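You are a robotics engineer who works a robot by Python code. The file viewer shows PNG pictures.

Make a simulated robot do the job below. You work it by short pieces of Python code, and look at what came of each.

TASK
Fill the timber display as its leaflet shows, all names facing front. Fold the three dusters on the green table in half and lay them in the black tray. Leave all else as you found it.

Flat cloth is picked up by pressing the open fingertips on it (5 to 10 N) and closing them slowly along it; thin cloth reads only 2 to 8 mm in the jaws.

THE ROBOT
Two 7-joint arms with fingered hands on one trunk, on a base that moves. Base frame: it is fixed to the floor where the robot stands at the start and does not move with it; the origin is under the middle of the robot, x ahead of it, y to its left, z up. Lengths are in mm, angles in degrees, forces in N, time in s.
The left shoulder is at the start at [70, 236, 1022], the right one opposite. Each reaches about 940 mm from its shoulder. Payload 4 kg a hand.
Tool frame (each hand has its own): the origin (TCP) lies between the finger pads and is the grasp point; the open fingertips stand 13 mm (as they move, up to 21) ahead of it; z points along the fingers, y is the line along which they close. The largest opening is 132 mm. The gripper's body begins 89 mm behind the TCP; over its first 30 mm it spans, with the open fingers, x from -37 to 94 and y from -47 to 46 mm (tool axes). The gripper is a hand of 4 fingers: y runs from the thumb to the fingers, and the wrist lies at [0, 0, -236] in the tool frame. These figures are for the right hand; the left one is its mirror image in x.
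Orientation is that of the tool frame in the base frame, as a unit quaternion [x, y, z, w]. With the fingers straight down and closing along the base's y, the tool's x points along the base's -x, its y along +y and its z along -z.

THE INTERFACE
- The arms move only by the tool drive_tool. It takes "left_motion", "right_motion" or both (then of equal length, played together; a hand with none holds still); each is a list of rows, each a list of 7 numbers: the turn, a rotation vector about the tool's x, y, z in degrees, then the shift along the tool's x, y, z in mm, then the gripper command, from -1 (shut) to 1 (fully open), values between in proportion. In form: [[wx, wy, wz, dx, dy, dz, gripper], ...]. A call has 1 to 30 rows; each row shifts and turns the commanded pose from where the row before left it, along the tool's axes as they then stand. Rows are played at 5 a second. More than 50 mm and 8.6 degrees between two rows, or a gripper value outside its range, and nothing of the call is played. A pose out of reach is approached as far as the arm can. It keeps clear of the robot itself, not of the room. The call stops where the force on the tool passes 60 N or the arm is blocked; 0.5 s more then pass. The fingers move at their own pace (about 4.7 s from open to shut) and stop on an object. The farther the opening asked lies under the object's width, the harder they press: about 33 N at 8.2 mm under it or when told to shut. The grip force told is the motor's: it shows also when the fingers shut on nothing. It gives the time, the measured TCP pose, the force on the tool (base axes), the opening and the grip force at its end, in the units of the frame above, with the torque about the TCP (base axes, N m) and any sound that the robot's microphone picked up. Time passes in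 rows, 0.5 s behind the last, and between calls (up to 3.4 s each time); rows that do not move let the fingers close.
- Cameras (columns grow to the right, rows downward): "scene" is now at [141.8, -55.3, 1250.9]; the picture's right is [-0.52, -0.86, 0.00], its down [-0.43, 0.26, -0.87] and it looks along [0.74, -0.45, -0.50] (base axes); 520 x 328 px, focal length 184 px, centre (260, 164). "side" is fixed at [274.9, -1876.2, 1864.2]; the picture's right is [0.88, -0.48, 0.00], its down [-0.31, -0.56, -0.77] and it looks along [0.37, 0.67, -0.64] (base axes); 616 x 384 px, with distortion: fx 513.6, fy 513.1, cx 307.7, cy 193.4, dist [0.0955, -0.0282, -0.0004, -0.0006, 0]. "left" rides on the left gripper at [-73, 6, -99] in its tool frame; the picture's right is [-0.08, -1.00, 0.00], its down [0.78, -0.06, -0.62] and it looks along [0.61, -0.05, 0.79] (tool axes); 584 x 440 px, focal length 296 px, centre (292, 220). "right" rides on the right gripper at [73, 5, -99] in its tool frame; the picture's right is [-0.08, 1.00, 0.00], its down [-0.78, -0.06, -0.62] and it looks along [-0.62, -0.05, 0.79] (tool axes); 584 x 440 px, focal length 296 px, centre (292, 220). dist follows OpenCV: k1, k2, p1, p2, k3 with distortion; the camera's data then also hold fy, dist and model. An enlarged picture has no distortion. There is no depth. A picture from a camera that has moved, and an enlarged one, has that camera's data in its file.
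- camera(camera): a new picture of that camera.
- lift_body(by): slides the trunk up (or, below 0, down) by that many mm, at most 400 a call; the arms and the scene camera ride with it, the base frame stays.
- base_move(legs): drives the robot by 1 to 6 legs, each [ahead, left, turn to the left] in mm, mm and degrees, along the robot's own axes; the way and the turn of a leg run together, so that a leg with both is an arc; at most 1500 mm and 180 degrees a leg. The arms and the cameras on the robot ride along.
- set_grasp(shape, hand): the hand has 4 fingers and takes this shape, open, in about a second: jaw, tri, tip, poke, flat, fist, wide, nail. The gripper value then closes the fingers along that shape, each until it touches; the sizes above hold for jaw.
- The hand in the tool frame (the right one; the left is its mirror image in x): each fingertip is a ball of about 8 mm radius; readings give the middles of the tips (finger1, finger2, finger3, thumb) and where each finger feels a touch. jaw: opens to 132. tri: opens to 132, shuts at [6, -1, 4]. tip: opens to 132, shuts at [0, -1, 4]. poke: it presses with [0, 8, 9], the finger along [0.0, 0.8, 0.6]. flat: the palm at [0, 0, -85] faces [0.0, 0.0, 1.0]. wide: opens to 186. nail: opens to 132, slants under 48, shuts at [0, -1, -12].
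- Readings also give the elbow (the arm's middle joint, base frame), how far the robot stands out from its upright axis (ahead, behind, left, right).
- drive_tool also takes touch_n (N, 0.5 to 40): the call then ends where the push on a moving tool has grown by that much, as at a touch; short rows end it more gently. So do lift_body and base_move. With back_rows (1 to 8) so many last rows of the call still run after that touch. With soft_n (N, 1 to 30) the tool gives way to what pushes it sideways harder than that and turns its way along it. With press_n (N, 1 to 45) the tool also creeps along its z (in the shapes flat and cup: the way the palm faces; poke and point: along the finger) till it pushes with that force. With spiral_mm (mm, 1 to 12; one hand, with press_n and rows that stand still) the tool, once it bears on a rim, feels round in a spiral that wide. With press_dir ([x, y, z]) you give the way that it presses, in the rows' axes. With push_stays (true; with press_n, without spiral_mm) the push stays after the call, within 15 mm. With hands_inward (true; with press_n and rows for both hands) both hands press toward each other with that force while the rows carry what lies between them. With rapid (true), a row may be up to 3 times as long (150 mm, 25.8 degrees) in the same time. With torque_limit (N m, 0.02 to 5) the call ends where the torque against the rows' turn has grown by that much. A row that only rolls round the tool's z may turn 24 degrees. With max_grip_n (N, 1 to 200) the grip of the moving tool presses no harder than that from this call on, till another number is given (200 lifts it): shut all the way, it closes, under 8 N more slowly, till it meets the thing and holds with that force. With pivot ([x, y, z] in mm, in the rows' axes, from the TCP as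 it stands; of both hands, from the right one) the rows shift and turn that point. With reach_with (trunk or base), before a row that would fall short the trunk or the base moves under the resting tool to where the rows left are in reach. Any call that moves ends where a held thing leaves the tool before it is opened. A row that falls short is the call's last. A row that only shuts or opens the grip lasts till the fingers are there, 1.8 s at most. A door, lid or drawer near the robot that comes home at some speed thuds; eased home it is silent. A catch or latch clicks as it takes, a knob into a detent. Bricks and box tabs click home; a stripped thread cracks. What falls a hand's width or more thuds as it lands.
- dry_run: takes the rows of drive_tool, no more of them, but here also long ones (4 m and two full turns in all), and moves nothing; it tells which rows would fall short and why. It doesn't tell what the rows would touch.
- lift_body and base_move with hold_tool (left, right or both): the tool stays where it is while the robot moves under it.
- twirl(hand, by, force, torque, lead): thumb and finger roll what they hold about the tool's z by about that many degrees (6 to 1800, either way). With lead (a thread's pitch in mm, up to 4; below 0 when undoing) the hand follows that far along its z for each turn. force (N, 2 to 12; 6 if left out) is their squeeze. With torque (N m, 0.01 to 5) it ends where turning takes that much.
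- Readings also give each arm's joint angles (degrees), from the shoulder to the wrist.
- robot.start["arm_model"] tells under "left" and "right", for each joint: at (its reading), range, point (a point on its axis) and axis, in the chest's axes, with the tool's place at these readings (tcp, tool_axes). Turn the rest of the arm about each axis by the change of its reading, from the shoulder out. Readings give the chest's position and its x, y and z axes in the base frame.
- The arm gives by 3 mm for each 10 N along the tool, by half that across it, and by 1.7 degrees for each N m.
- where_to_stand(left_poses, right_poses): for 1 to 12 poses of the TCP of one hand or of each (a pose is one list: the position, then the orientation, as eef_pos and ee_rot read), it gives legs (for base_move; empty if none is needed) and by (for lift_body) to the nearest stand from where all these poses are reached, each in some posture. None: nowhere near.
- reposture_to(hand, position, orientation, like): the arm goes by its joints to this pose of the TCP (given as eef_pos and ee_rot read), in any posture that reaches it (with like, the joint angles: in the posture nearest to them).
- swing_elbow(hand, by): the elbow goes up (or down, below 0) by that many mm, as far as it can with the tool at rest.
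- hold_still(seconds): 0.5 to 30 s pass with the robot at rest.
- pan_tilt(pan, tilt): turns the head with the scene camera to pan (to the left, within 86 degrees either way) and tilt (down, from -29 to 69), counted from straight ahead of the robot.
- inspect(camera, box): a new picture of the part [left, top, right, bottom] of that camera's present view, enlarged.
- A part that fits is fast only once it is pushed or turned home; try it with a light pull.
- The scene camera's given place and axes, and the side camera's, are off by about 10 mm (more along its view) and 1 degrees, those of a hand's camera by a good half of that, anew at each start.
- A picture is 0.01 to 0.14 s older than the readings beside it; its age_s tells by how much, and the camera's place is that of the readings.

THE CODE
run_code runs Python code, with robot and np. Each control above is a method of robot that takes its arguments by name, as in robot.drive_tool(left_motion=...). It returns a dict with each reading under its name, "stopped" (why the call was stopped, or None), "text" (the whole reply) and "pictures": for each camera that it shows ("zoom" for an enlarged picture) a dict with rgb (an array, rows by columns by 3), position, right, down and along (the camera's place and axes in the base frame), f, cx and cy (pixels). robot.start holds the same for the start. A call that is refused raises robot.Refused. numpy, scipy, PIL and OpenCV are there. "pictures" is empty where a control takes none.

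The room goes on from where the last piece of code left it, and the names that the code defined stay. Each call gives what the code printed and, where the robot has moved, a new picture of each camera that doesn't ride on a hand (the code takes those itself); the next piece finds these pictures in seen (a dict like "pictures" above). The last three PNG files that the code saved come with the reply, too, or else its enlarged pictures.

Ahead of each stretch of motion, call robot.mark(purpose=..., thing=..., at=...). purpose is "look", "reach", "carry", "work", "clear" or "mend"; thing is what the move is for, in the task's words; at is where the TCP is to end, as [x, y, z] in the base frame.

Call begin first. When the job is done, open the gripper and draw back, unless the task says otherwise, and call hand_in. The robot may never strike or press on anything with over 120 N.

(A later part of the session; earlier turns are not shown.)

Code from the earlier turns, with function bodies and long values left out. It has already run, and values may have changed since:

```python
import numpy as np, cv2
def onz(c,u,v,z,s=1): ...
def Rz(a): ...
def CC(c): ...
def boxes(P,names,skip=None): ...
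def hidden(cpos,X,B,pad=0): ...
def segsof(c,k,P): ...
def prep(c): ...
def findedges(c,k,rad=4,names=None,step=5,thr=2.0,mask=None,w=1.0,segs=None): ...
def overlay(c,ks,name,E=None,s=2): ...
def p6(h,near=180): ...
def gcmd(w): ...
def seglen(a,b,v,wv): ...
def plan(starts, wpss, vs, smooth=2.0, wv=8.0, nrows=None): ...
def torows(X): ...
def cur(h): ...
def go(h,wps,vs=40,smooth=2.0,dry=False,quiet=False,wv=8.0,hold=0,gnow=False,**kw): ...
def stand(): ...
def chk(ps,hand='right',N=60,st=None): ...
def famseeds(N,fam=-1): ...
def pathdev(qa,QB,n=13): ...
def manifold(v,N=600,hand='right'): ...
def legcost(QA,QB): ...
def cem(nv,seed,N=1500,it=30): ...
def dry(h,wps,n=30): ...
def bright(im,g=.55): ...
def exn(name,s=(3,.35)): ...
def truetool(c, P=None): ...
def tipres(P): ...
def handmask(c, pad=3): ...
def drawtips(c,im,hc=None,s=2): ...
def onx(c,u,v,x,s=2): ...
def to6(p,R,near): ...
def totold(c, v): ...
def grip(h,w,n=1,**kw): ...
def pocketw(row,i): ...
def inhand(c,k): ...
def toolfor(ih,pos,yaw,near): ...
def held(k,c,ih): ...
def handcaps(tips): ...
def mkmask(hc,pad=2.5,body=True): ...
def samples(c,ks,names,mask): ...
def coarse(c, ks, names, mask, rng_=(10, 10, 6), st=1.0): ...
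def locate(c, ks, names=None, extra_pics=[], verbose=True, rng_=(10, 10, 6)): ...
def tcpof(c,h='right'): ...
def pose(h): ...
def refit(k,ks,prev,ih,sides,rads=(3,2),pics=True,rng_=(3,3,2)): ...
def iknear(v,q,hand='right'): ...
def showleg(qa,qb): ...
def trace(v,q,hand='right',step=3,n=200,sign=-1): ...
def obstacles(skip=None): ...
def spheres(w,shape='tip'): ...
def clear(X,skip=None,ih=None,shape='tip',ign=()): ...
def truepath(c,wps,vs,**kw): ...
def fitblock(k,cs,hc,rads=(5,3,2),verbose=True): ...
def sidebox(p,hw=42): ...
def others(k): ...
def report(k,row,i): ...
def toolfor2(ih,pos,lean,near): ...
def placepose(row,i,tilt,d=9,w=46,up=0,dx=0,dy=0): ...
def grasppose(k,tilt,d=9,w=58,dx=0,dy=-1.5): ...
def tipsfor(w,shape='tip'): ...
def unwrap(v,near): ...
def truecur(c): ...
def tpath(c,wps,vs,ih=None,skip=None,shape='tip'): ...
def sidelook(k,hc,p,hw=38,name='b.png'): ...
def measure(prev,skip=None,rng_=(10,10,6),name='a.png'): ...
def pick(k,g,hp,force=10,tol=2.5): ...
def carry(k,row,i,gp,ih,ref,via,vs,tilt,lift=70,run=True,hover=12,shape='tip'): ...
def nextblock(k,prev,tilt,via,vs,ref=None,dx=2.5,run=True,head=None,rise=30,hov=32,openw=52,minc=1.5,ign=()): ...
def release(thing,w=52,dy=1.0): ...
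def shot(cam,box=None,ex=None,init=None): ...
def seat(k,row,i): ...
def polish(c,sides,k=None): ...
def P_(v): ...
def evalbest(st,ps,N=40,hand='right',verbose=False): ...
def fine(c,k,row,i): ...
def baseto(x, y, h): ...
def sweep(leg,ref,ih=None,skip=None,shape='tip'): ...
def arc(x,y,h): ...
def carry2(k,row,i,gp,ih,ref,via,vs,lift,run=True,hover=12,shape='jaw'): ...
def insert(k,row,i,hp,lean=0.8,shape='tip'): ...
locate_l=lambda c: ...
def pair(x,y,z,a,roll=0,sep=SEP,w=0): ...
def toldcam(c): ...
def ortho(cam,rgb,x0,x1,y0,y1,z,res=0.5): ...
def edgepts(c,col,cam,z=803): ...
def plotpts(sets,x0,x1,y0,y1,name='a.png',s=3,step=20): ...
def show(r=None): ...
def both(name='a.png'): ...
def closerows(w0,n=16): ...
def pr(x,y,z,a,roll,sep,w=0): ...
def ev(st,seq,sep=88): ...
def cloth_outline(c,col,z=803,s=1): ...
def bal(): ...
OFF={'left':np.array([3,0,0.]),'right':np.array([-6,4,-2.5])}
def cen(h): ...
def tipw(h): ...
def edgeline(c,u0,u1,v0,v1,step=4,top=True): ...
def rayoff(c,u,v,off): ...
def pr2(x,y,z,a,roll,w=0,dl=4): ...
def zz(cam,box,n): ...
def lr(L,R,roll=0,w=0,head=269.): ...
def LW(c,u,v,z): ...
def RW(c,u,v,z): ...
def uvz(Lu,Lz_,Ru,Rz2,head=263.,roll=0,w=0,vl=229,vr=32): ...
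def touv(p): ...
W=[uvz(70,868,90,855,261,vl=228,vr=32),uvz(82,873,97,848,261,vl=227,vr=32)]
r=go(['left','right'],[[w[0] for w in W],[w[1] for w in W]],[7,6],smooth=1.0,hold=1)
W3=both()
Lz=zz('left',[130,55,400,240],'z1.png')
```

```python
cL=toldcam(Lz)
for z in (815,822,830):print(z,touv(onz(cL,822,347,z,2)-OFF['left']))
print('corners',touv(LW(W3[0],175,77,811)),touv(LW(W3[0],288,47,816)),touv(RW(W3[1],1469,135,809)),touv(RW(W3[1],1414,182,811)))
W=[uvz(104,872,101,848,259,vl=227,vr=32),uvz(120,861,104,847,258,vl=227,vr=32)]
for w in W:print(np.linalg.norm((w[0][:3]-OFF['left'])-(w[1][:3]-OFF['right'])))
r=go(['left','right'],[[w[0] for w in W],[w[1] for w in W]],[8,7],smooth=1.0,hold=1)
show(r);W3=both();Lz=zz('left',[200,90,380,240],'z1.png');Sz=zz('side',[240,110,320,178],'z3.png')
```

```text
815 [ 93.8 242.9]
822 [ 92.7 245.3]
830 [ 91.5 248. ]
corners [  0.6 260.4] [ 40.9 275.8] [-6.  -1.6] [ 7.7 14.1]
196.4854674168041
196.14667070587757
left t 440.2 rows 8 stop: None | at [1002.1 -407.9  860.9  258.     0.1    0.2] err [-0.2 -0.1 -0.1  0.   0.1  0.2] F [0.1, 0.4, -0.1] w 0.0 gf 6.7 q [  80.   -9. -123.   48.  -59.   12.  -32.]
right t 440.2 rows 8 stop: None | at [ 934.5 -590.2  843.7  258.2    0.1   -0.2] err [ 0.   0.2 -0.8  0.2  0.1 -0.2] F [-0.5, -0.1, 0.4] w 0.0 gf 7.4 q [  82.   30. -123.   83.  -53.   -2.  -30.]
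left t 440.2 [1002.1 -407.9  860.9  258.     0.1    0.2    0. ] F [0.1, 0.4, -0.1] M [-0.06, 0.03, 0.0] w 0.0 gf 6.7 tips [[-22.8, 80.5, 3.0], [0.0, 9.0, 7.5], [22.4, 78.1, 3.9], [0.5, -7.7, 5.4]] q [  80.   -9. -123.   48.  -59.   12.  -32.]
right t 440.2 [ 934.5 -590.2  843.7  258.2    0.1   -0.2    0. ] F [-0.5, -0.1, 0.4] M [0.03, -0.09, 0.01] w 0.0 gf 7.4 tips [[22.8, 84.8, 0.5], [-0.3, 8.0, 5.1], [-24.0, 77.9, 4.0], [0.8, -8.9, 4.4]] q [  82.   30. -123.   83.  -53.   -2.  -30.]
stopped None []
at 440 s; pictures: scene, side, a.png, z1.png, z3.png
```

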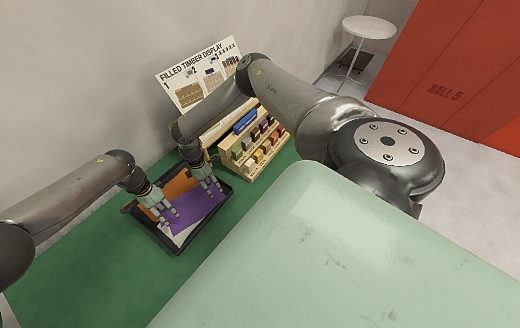

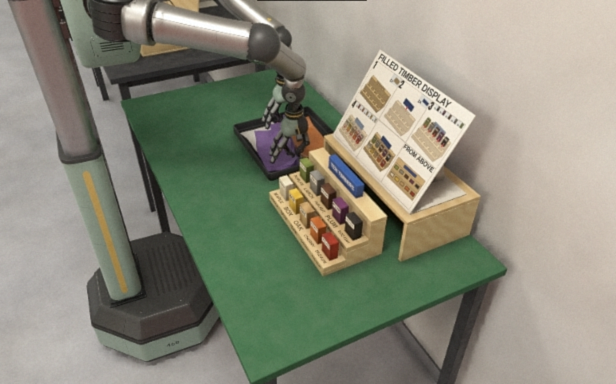

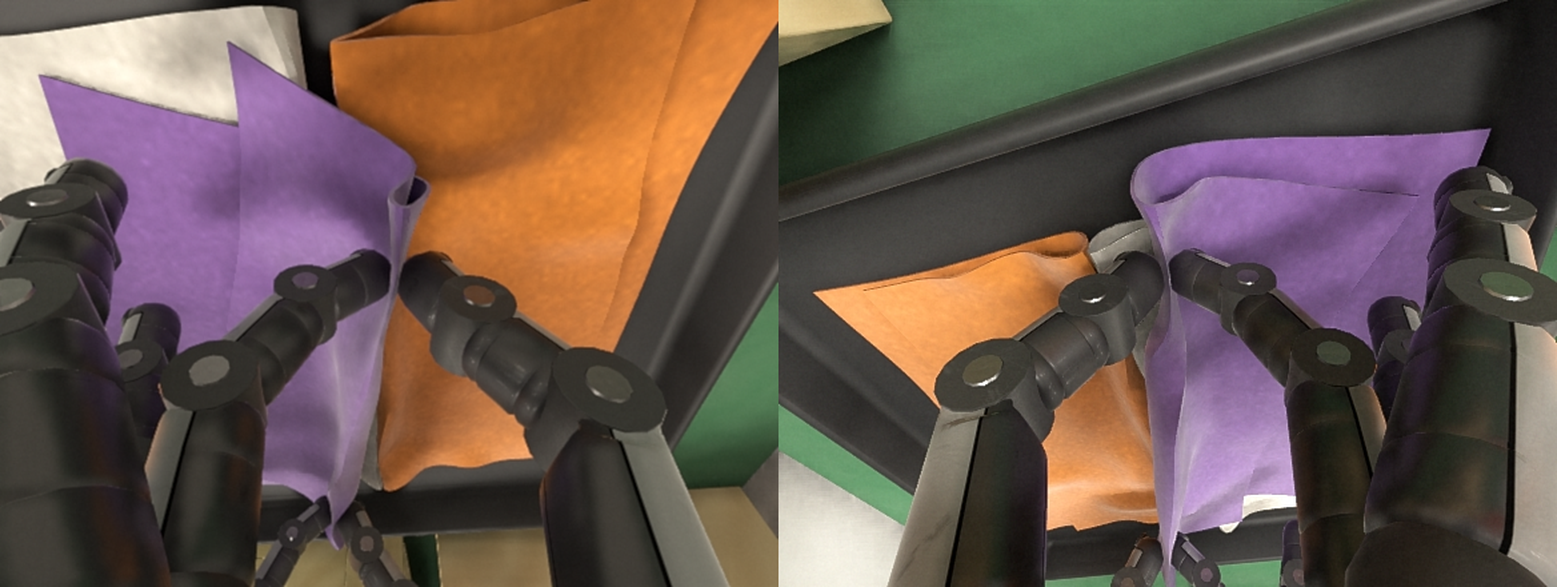

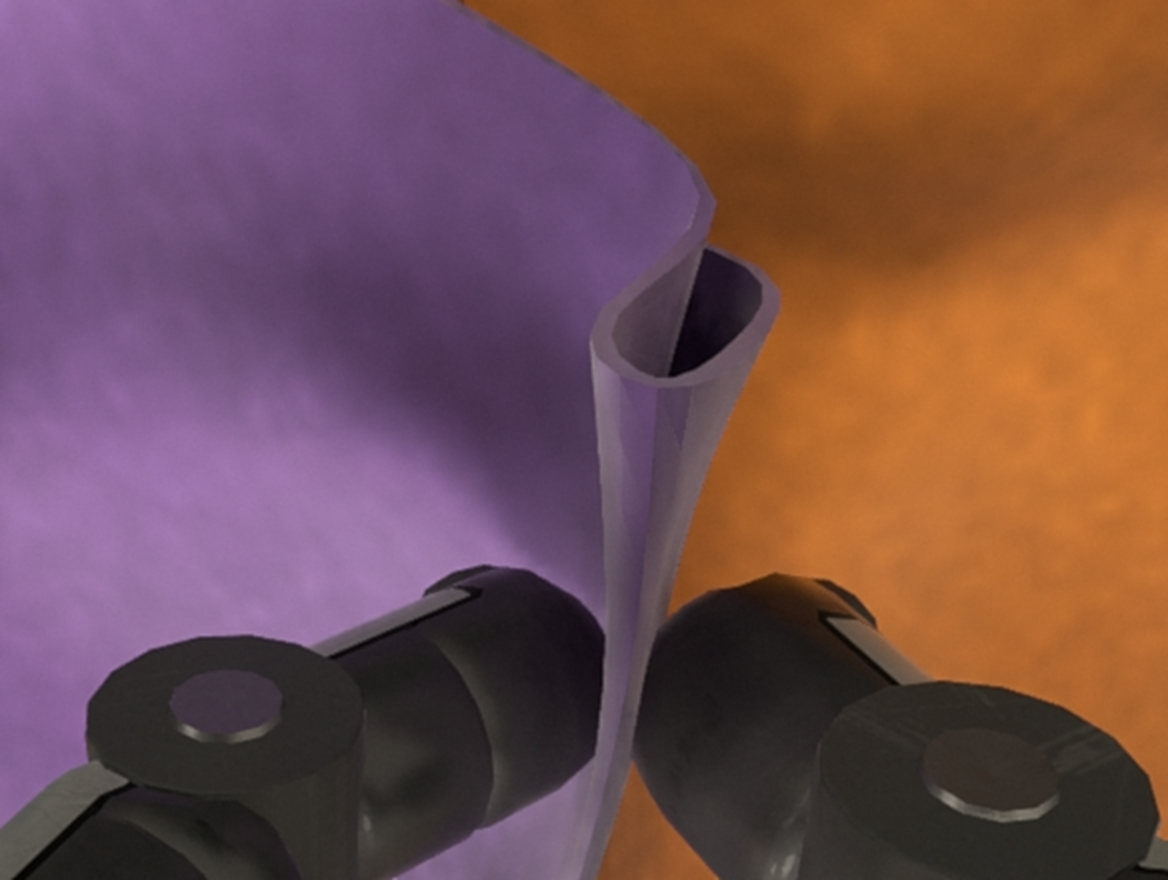

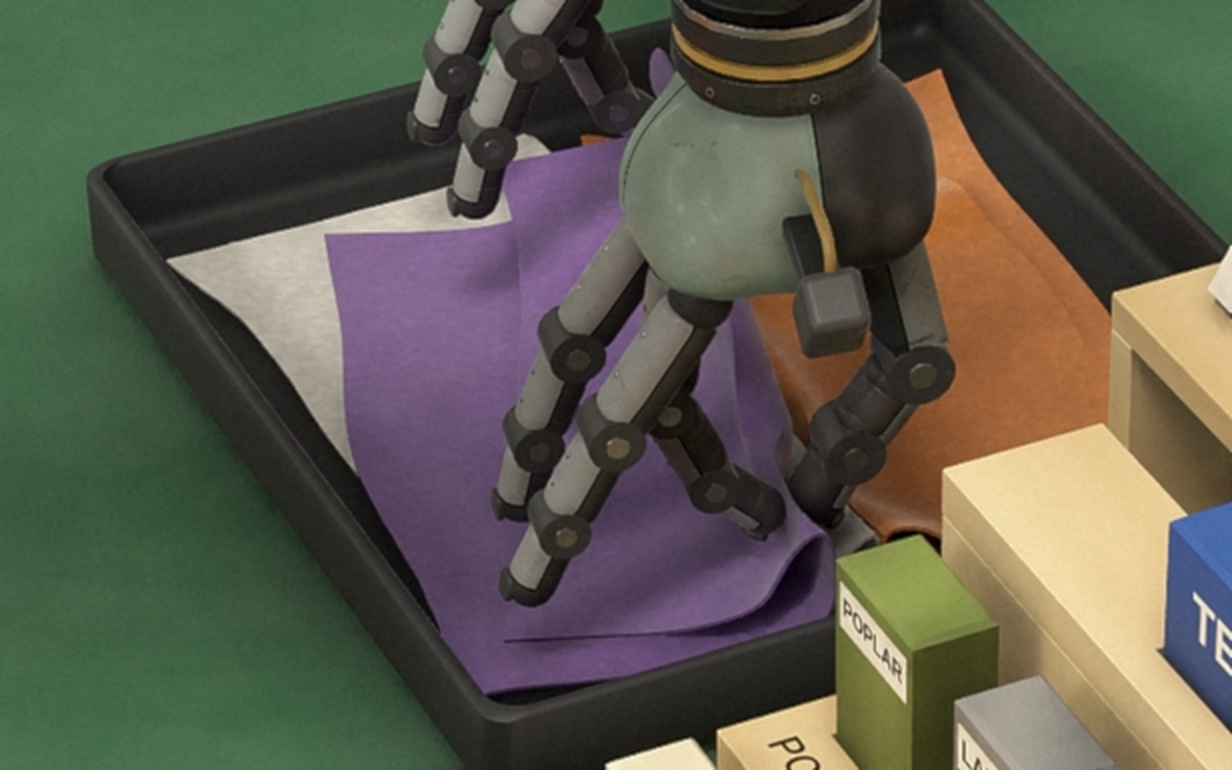

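```python
W=[uvz(111,849,101,845,259,vl=227,vr=31),uvz(98,841,99,842,260,vl=227,vr=30)]
for w in W:print(np.linalg.norm((w[0][:3]-OFF['left'])-(w[1][:3]-OFF['right'])))
r=go(['left','right'],[[w[0] for w in W],[w[1] for w in W]],[5,5],smooth=1.0,hold=1)
show(r);W3=both();Lz=zz('left',[100,60,400,260],'z1.png');Sz=zz('side',[240,110,320,178],'z3.png')
```

```text
196.286767368562
196.99611237280797
left t 442.4 rows 9 stop: None | at [ 980.8 -403.3  840.8  259.9   -0.2   -0.1] err [-0.2 -0.4 -0.2 -0.1 -0.2 -0.1] F [0.3, 0.2, 0.5] w 0.0 gf 6.7 q [  78.   -7. -122.   53.  -58.    8.  -29.]
right t 442.4 rows 9 stop: None | at [ 929.  -591.2  840.2  259.6    0.    -0. ] err [-0.2  0.   0.7 -0.4  0.  -0. ] F [-0.1, 0.2, -0.1] w 0.0 gf 7.0 q [  82.   30. -123.   84.  -52.   -3.  -31.]
left t 442.4 [ 980.8 -403.3  840.8  259.9   -0.2   -0.1    0. ] F [0.3, 0.2, 0.5] M [-0.02, 0.02, 0.01] w 0.0 gf 6.7 tips [[-22.8, 80.5, 3.0], [0.0, 9.0, 7.5], [22.4, 78.1, 3.9], [0.5, -7.7, 5.4]] q [  78.   -7. -122.   53.  -58.    8.  -29.]
right t 442.4 [ 929.  -591.2  840.2  259.6    0.    -0.     0. ] F [-0.1, 0.2, -0.1] M [0.0, -0.03, 0.01] w 0.0 gf 7.0 tips [[22.8, 84.8, 0.5], [-0.3, 8.0, 5.1], [-24.0, 77.9, 4.0], [0.8, -8.9, 4.4]] q [  82.   30. -123.   84.  -52.   -3.  -31.]
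stopped None []
at 442 s; pictures: scene, side, a.png, z1.png, z3.png
```

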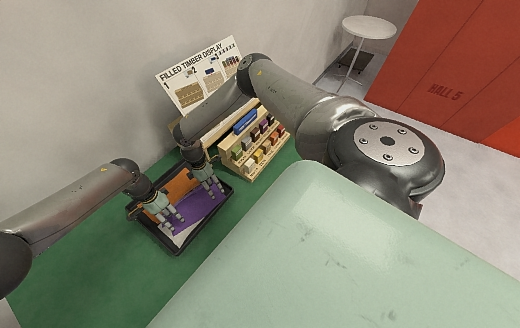

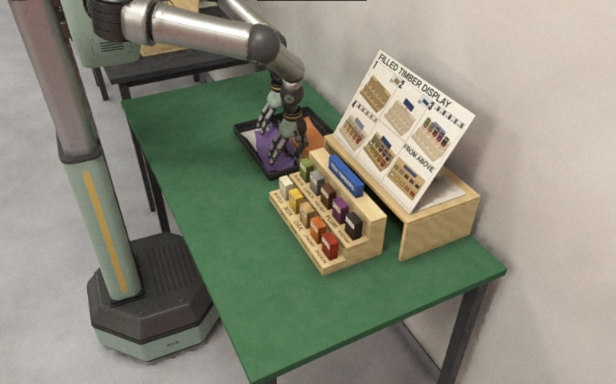

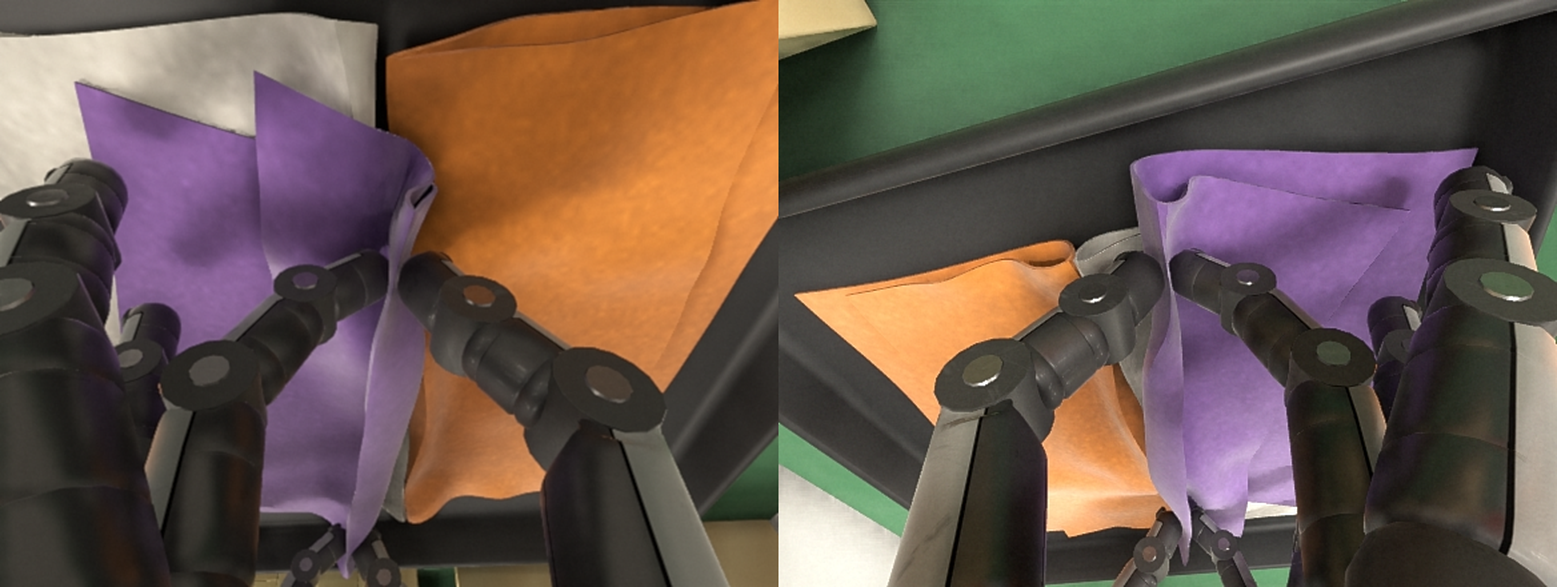

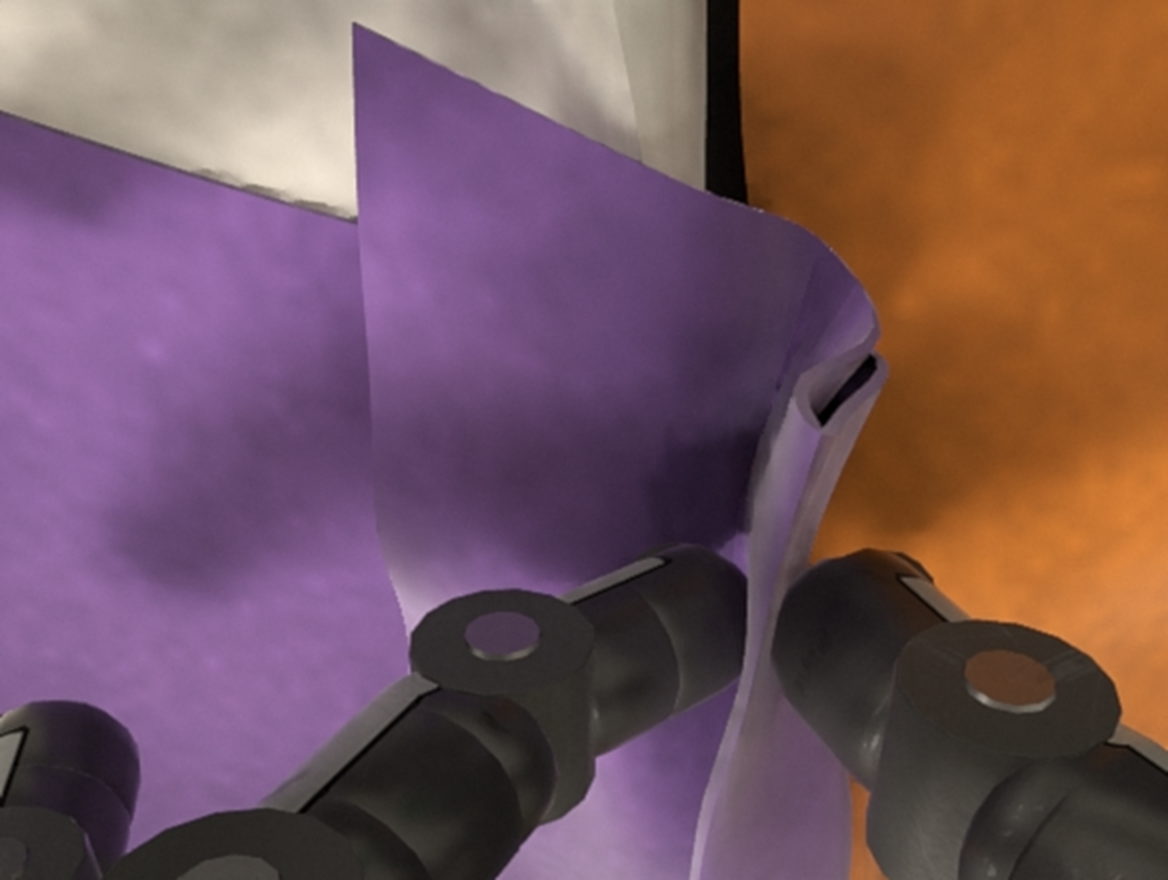

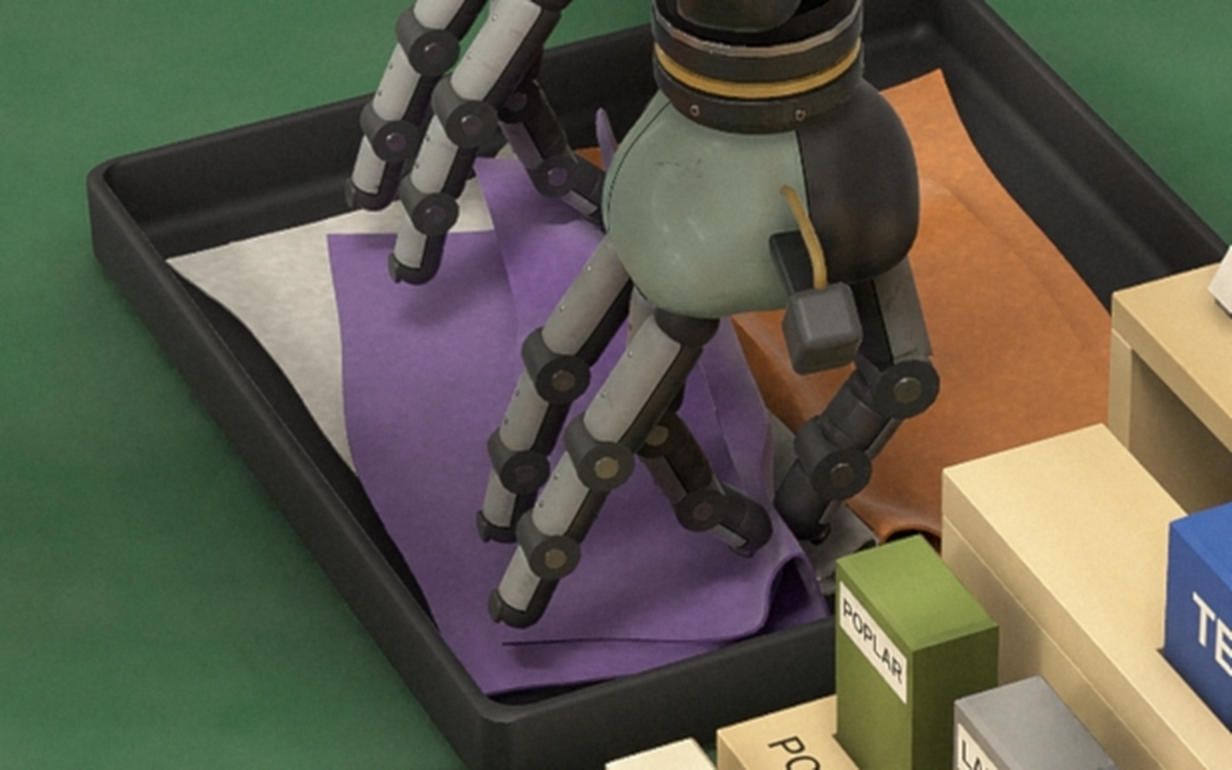

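```python
print('corners',touv(LW(W3[0],76,82,811)),touv(LW(W3[0],254,71,818)),touv(RW(W3[1],1478,148,809)),touv(RW(W3[1],1412,210,811)))
robot.mark(purpose='mend',thing='purple duster',at=[float(x) for x in uvz(16,897,14,922)[1][:3]])
W=[uvz(88,862,85,862,261,vl=227,vr=31),uvz(52,893,48,905,263,vl=228,vr=32),uvz(16,899,14,923,265,vl=229,vr=34)]
for w in W:print(np.linalg.norm((w[0][:3]-OFF['left'])-(w[1][:3]-OFF['right'])))
r=go(['left','right'],[[w[0] for w in W],[w[1] for w in W]],[10,14,10],smooth=1.5,hold=1)
show(r);W3=both();Lz=zz('left',[190,45,400,205],'z1.png');Sz=zz('side',[235,110,315,178],'z3.png')
```

```text
corners [  4.2 263.5] [ 55.7 273.6] [-6.2  1.3] [ 9.2 22.4]
196.01403859162733
196.3988357602966
196.47274457542443
left t 445.1 rows 13 stop: None | at [ 901.6 -382.3  899.1  264.8    0.    -0.1] err [ 0.2  0.4  0.1 -0.2  0.  -0.1] F [0.1, 0.2, 0.1] w 0.0 gf 6.8 q [  84.    5. -115.   85.  -64.   -4.   -9.]
right t 445.1 rows 13 stop: None | at [ 847.4 -568.7  919.7  265.3   -0.3   -0. ] err [ 0.2 -0.3 -0.8  0.3 -0.3 -0. ] F [-0.3, -0.5, 0.0] w 0.0 gf 7.3 q [  92.   38. -123.  111.  -60.  -10.  -21.]
left t 445.1 [ 901.4 -382.2  899.2  264.8    0.    -0.1    0. ] F [0.1, 0.2, 0.1] M [-0.04, 0.01, 0.0] w 0.0 gf 6.8 tips [[-22.8, 80.5, 3.0], [0.0, 9.0, 7.5], [22.4, 78.1, 3.9], [0.5, -7.7, 5.4]] q [  84.    5. -115.   85.  -64.   -4.   -9.]
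right t 445.1 [ 847.3 -568.6  919.8  265.3   -0.3    0.     0. ] F [-0.3, -0.5, 0.0] M [0.09, -0.06, 0.0] w 0.0 gf 7.3 tips [[22.8, 84.8, 0.5], [-0.3, 8.0, 5.1], [-24.0, 77.9, 4.0], [0.8, -8.9, 4.4]] q [  92.   38. -123.  111.  -60.  -10.  -21.]
stopped None []
at 446 s; pictures: scene, side, a.png, z1.png, z3.png
```

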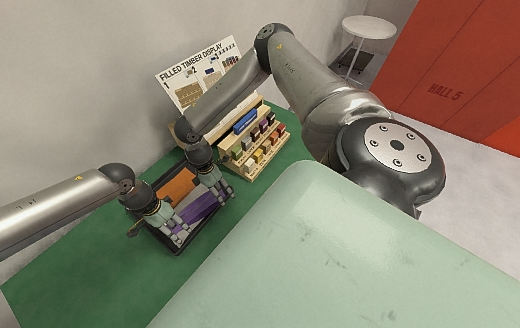

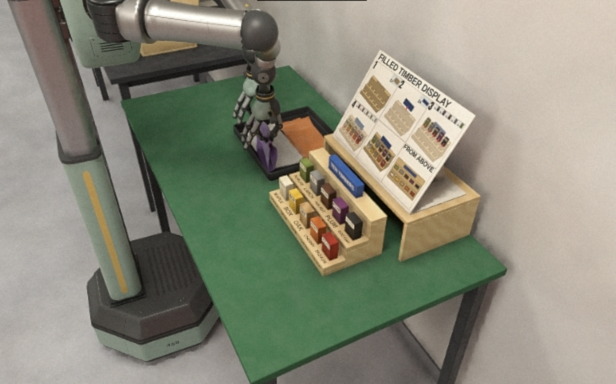

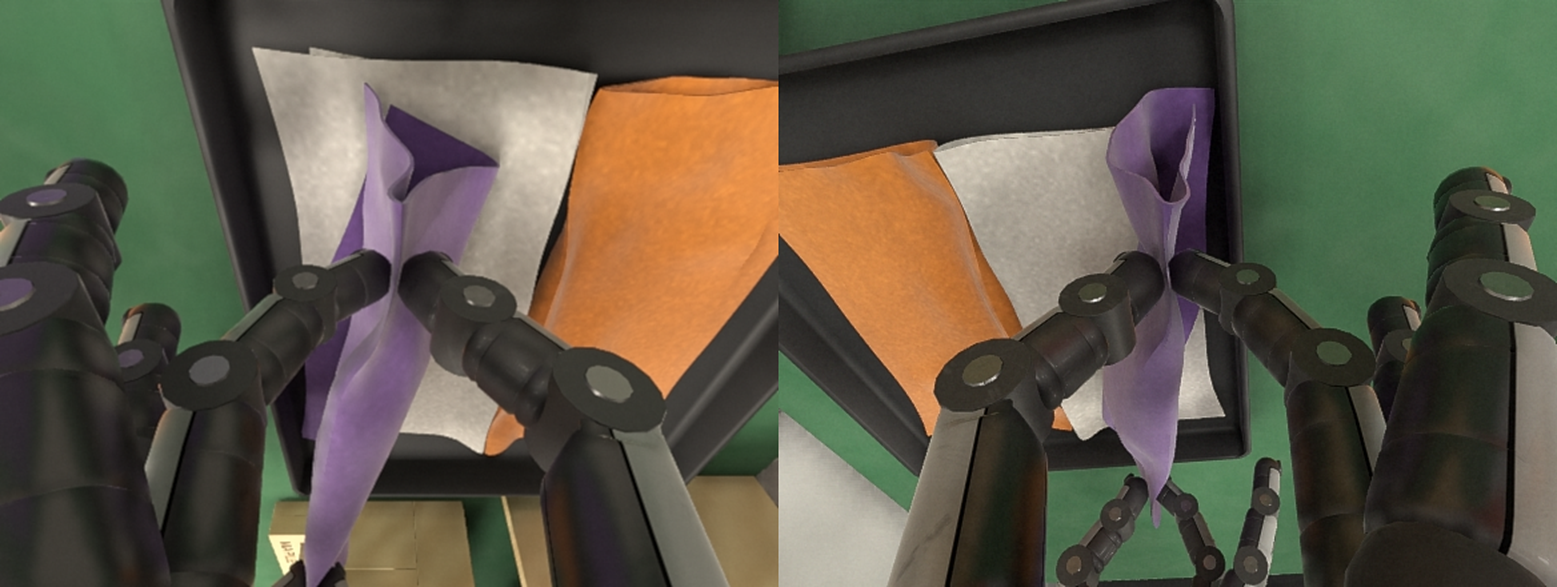

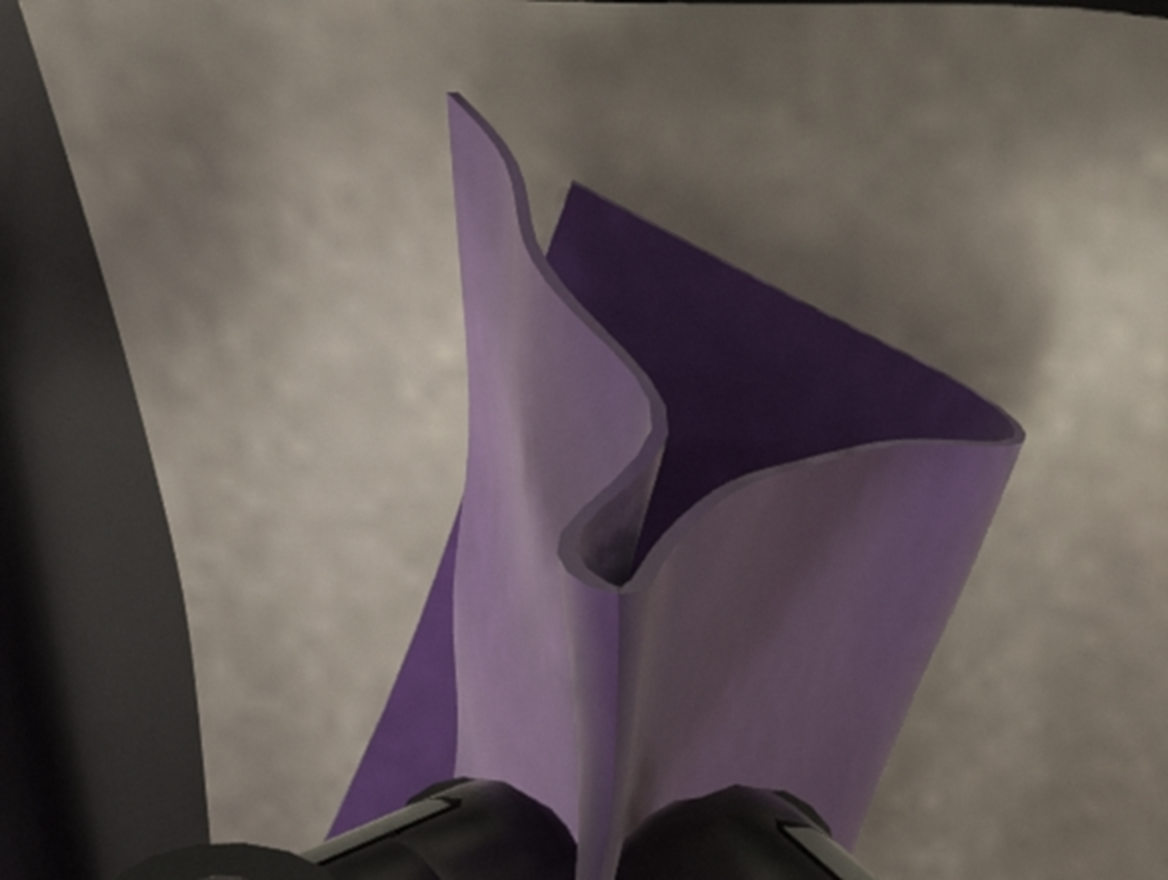

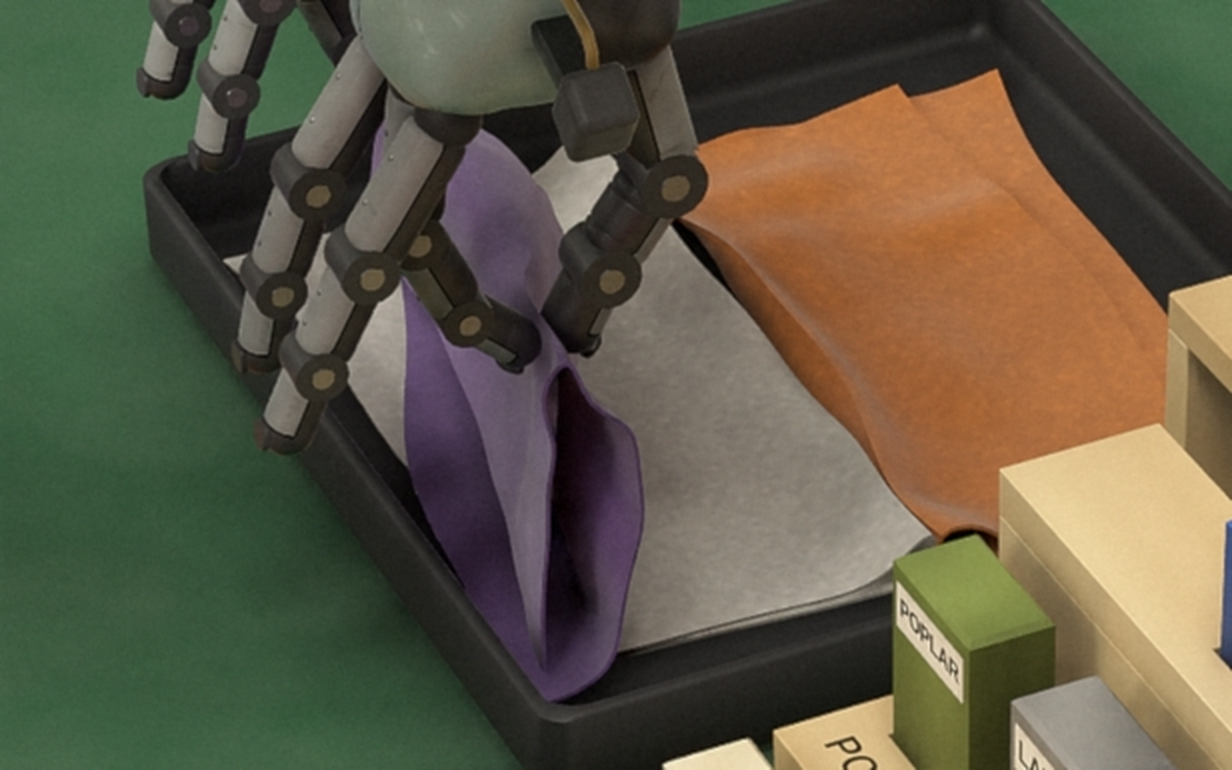

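```python
print('corners',touv(LW(W3[0],391,105,811)),touv(LW(W3[0],366,84,822)),touv(RW(W3[1],1214,88,809)),touv(RW(W3[1],1194,103,819)))
print('orange L',LW(W3[0],598,88,815))
robot.mark(purpose='carry',thing='purple duster',at=[float(x) for x in uvz(90,841,99,843)[1][:3]])
W=[uvz(22,892,15,914,264,vl=229,vr=34),uvz(40,886,34,906,263,vl=229,vr=33),uvz(52,880,60,887,263,vl=228,vr=32),uvz(60,874,86,861,263,vl=226,vr=31),uvz(66,868,99,846,263,vl=223,vr=30)]
for w in W:print(np.linalg.norm((w[0][:3]-OFF['left'])-(w[1][:3]-OFF['right'])))
r=go(['left','right'],[[w[0] for w in W],[w[1] for w in W]],[6,8,9,9,7],smooth=1.2,hold=1)
show(r);W3=both();Lz=zz('left',[150,45,400,225],'z1.png');Sz=zz('side',[235,110,315,178],'z3.png')
```

```text
corners [  9.7 258.9] [ -1.9 266.5] [-6.1 -3. ] [3.6 2.2]
orange L [ 983.3 -346.3  815. ]
196.35308825175125
197.10023051229547
196.27913368465838
197.1458298037267
197.0241387292429
left t 449.8 rows 17 stop: None | at [ 948.8 -400.   867.3  263.5   -0.    -0.1] err [-0.1 -0.3 -0.7  0.5 -0.  -0.1] F [0.1, 0.2, 0.2] w 0.0 gf 7.1 q [  81.   -2. -118.   67.  -61.    2.  -19.]
right t 449.8 rows 17 stop: None | at [ 929.3 -591.4  843.5  262.9    0.1    0.2] err [ 0.1 -0.2 -0.  -0.1  0.1  0.2] F [-0.8, 0.1, -0.1] w 0.0 gf 7.2 q [  84.   30. -125.   84.  -51.   -2.  -33.]
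left t 449.8 [ 948.8 -400.   867.3  263.5   -0.    -0.1    0. ] F [0.1, 0.2, 0.2] M [-0.02, 0.0, 0.01] w 0.0 gf 7.1 tips [[-22.8, 80.5, 3.0], [0.0, 9.0, 7.5], [22.4, 78.1, 3.9], [0.5, -7.7, 5.4]] q [  81.   -2. -118.   67.  -61.    2.  -19.]
right t 449.8 [ 929.3 -591.4  843.5  262.9    0.1    0.2    0. ] F [-0.8, 0.1, -0.1] M [0.0, -0.15, 0.01] w 0.0 gf 7.2 tips [[22.8, 84.8, 0.5], [-0.3, 8.0, 5.1], [-24.0, 77.9, 4.0], [0.8, -8.9, 4.4]] q [  84.   30. -125.   84.  -51.   -2.  -33.]
stopped None []
at 450 s; pictures: scene, side, a.png, z1.png, z3.png
```

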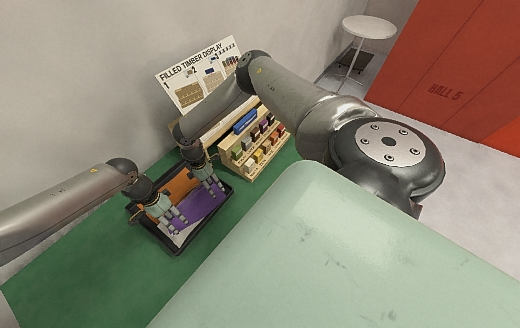

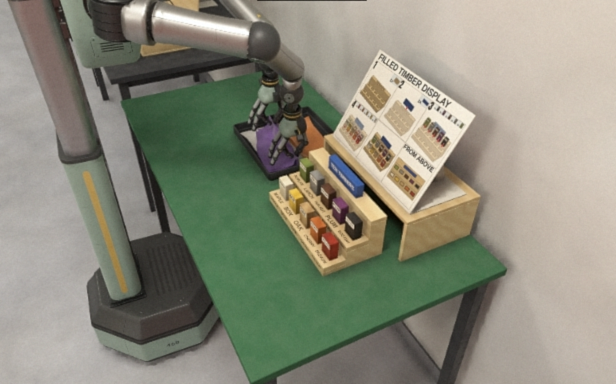

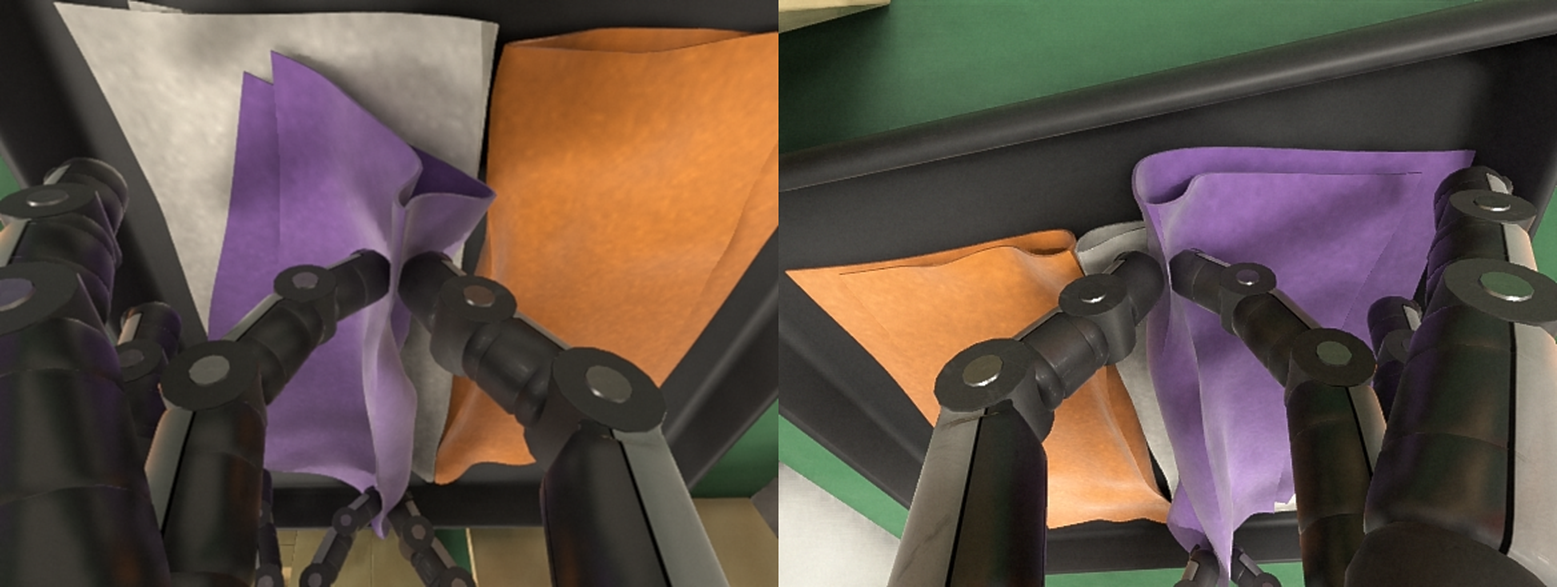

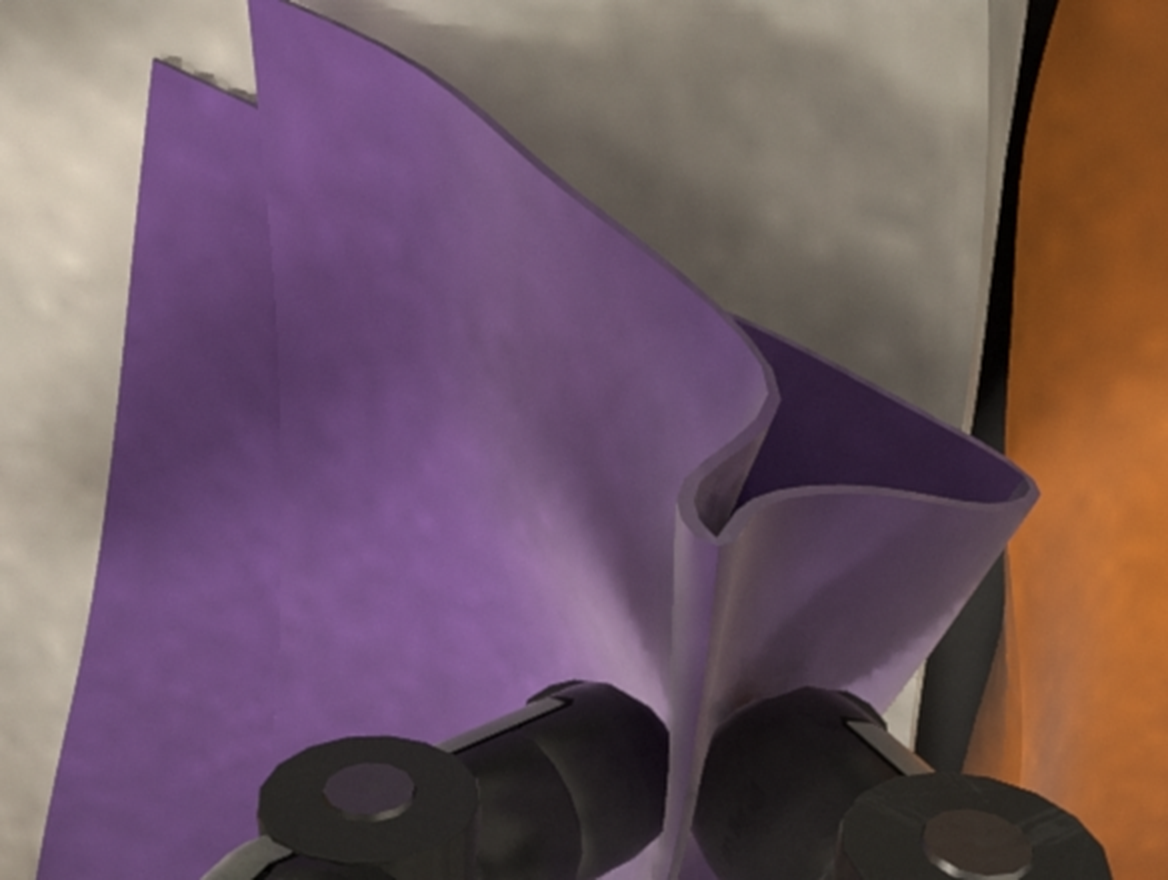

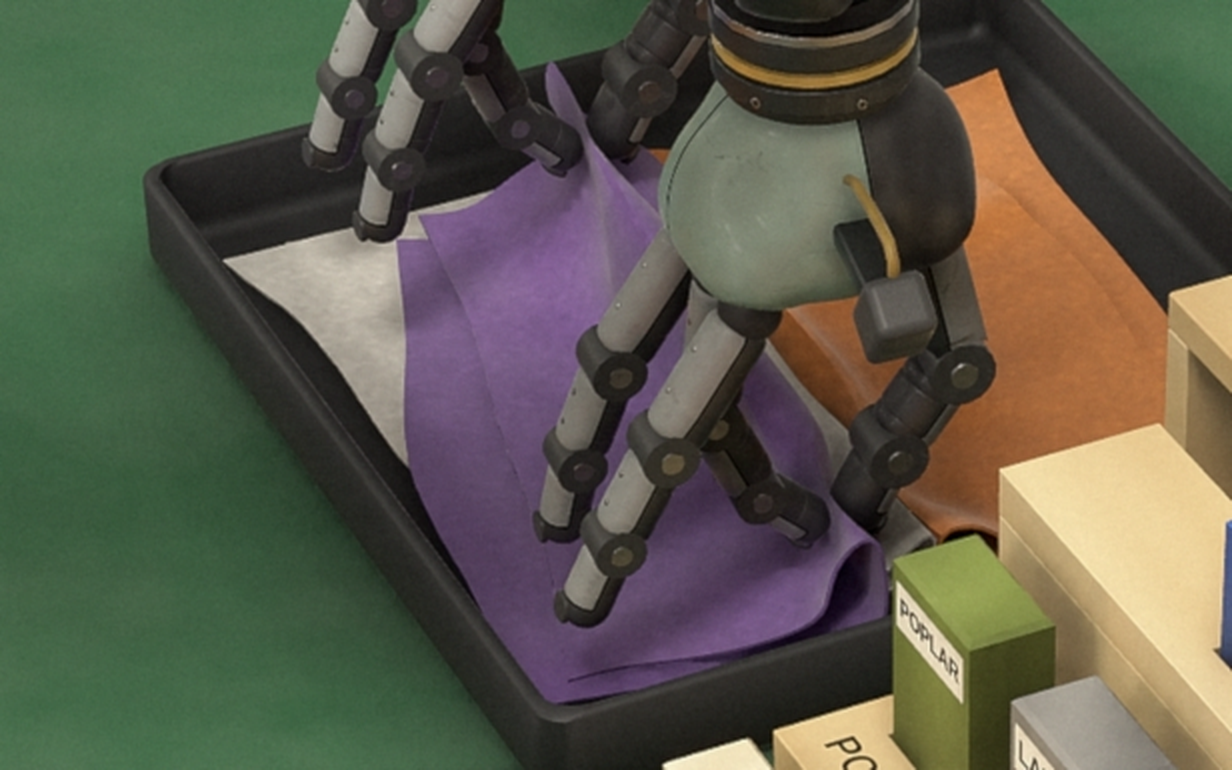

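```python
print('corners',touv(LW(W3[0],245,71,811)),touv(LW(W3[0],272,51,814)),touv(RW(W3[1],1476,150,809)),touv(RW(W3[1],1423,172,811)))
for u,v in[(495,195),(450,255),(410,325),(402,355),(415,400),(412,470)]:print((u,v),touv(LW(W3[0],u,v,822)),touv(LW(W3[0],u,v,835)))
for u,v in[(1134,170),(1146,230),(1145,380),(1165,440),(1180,490),(1168,525)]:print((u,v),touv(RW(W3[1],u,v,822)),touv(RW(W3[1],u,v,835)))
Lz=zz('left',[230,220,380,410],'z1.png');Rz_=zz('right',[240,250,380,440],'z2.png');Cz=zz('scene',[150,170,240,255],'z3.png')
```

```text
corners [  8.9 259.9] [ 18.4 267.9] [-5.8 -3.1] [10.3  4.3]
(495, 195) [102.5 237.7] [ 97.8 242.5]
(450, 255) [ 93.3 209.2] [ 89.4 216.7]
(410, 325) [ 85.4 168.2] [ 82.3 179.5]
(402, 355) [ 85.9 147.6] [ 82.7 160.9]
(415, 400) [100.4 113.6] [ 95.9 130.1]
(412, 470) [115.3  40. ] [109.4  63.3]
(1134, 170) [110.2   2. ] [109.1  -3.1]
(1146, 230) [106.6  23.7] [105.9  16.4]
(1145, 380) [107.9 106. ] [107.1  90. ]
(1165, 440) [ 97.2 158.2] [ 97.5 136.8]
(1180, 490) [ 86.1 217.5] [ 87.6 189.8]
(1168, 525) [ 92.7 272.8] [ 93.5 239.3]
at 450 s; pictures: z1.png, z2.png, z3.png
```

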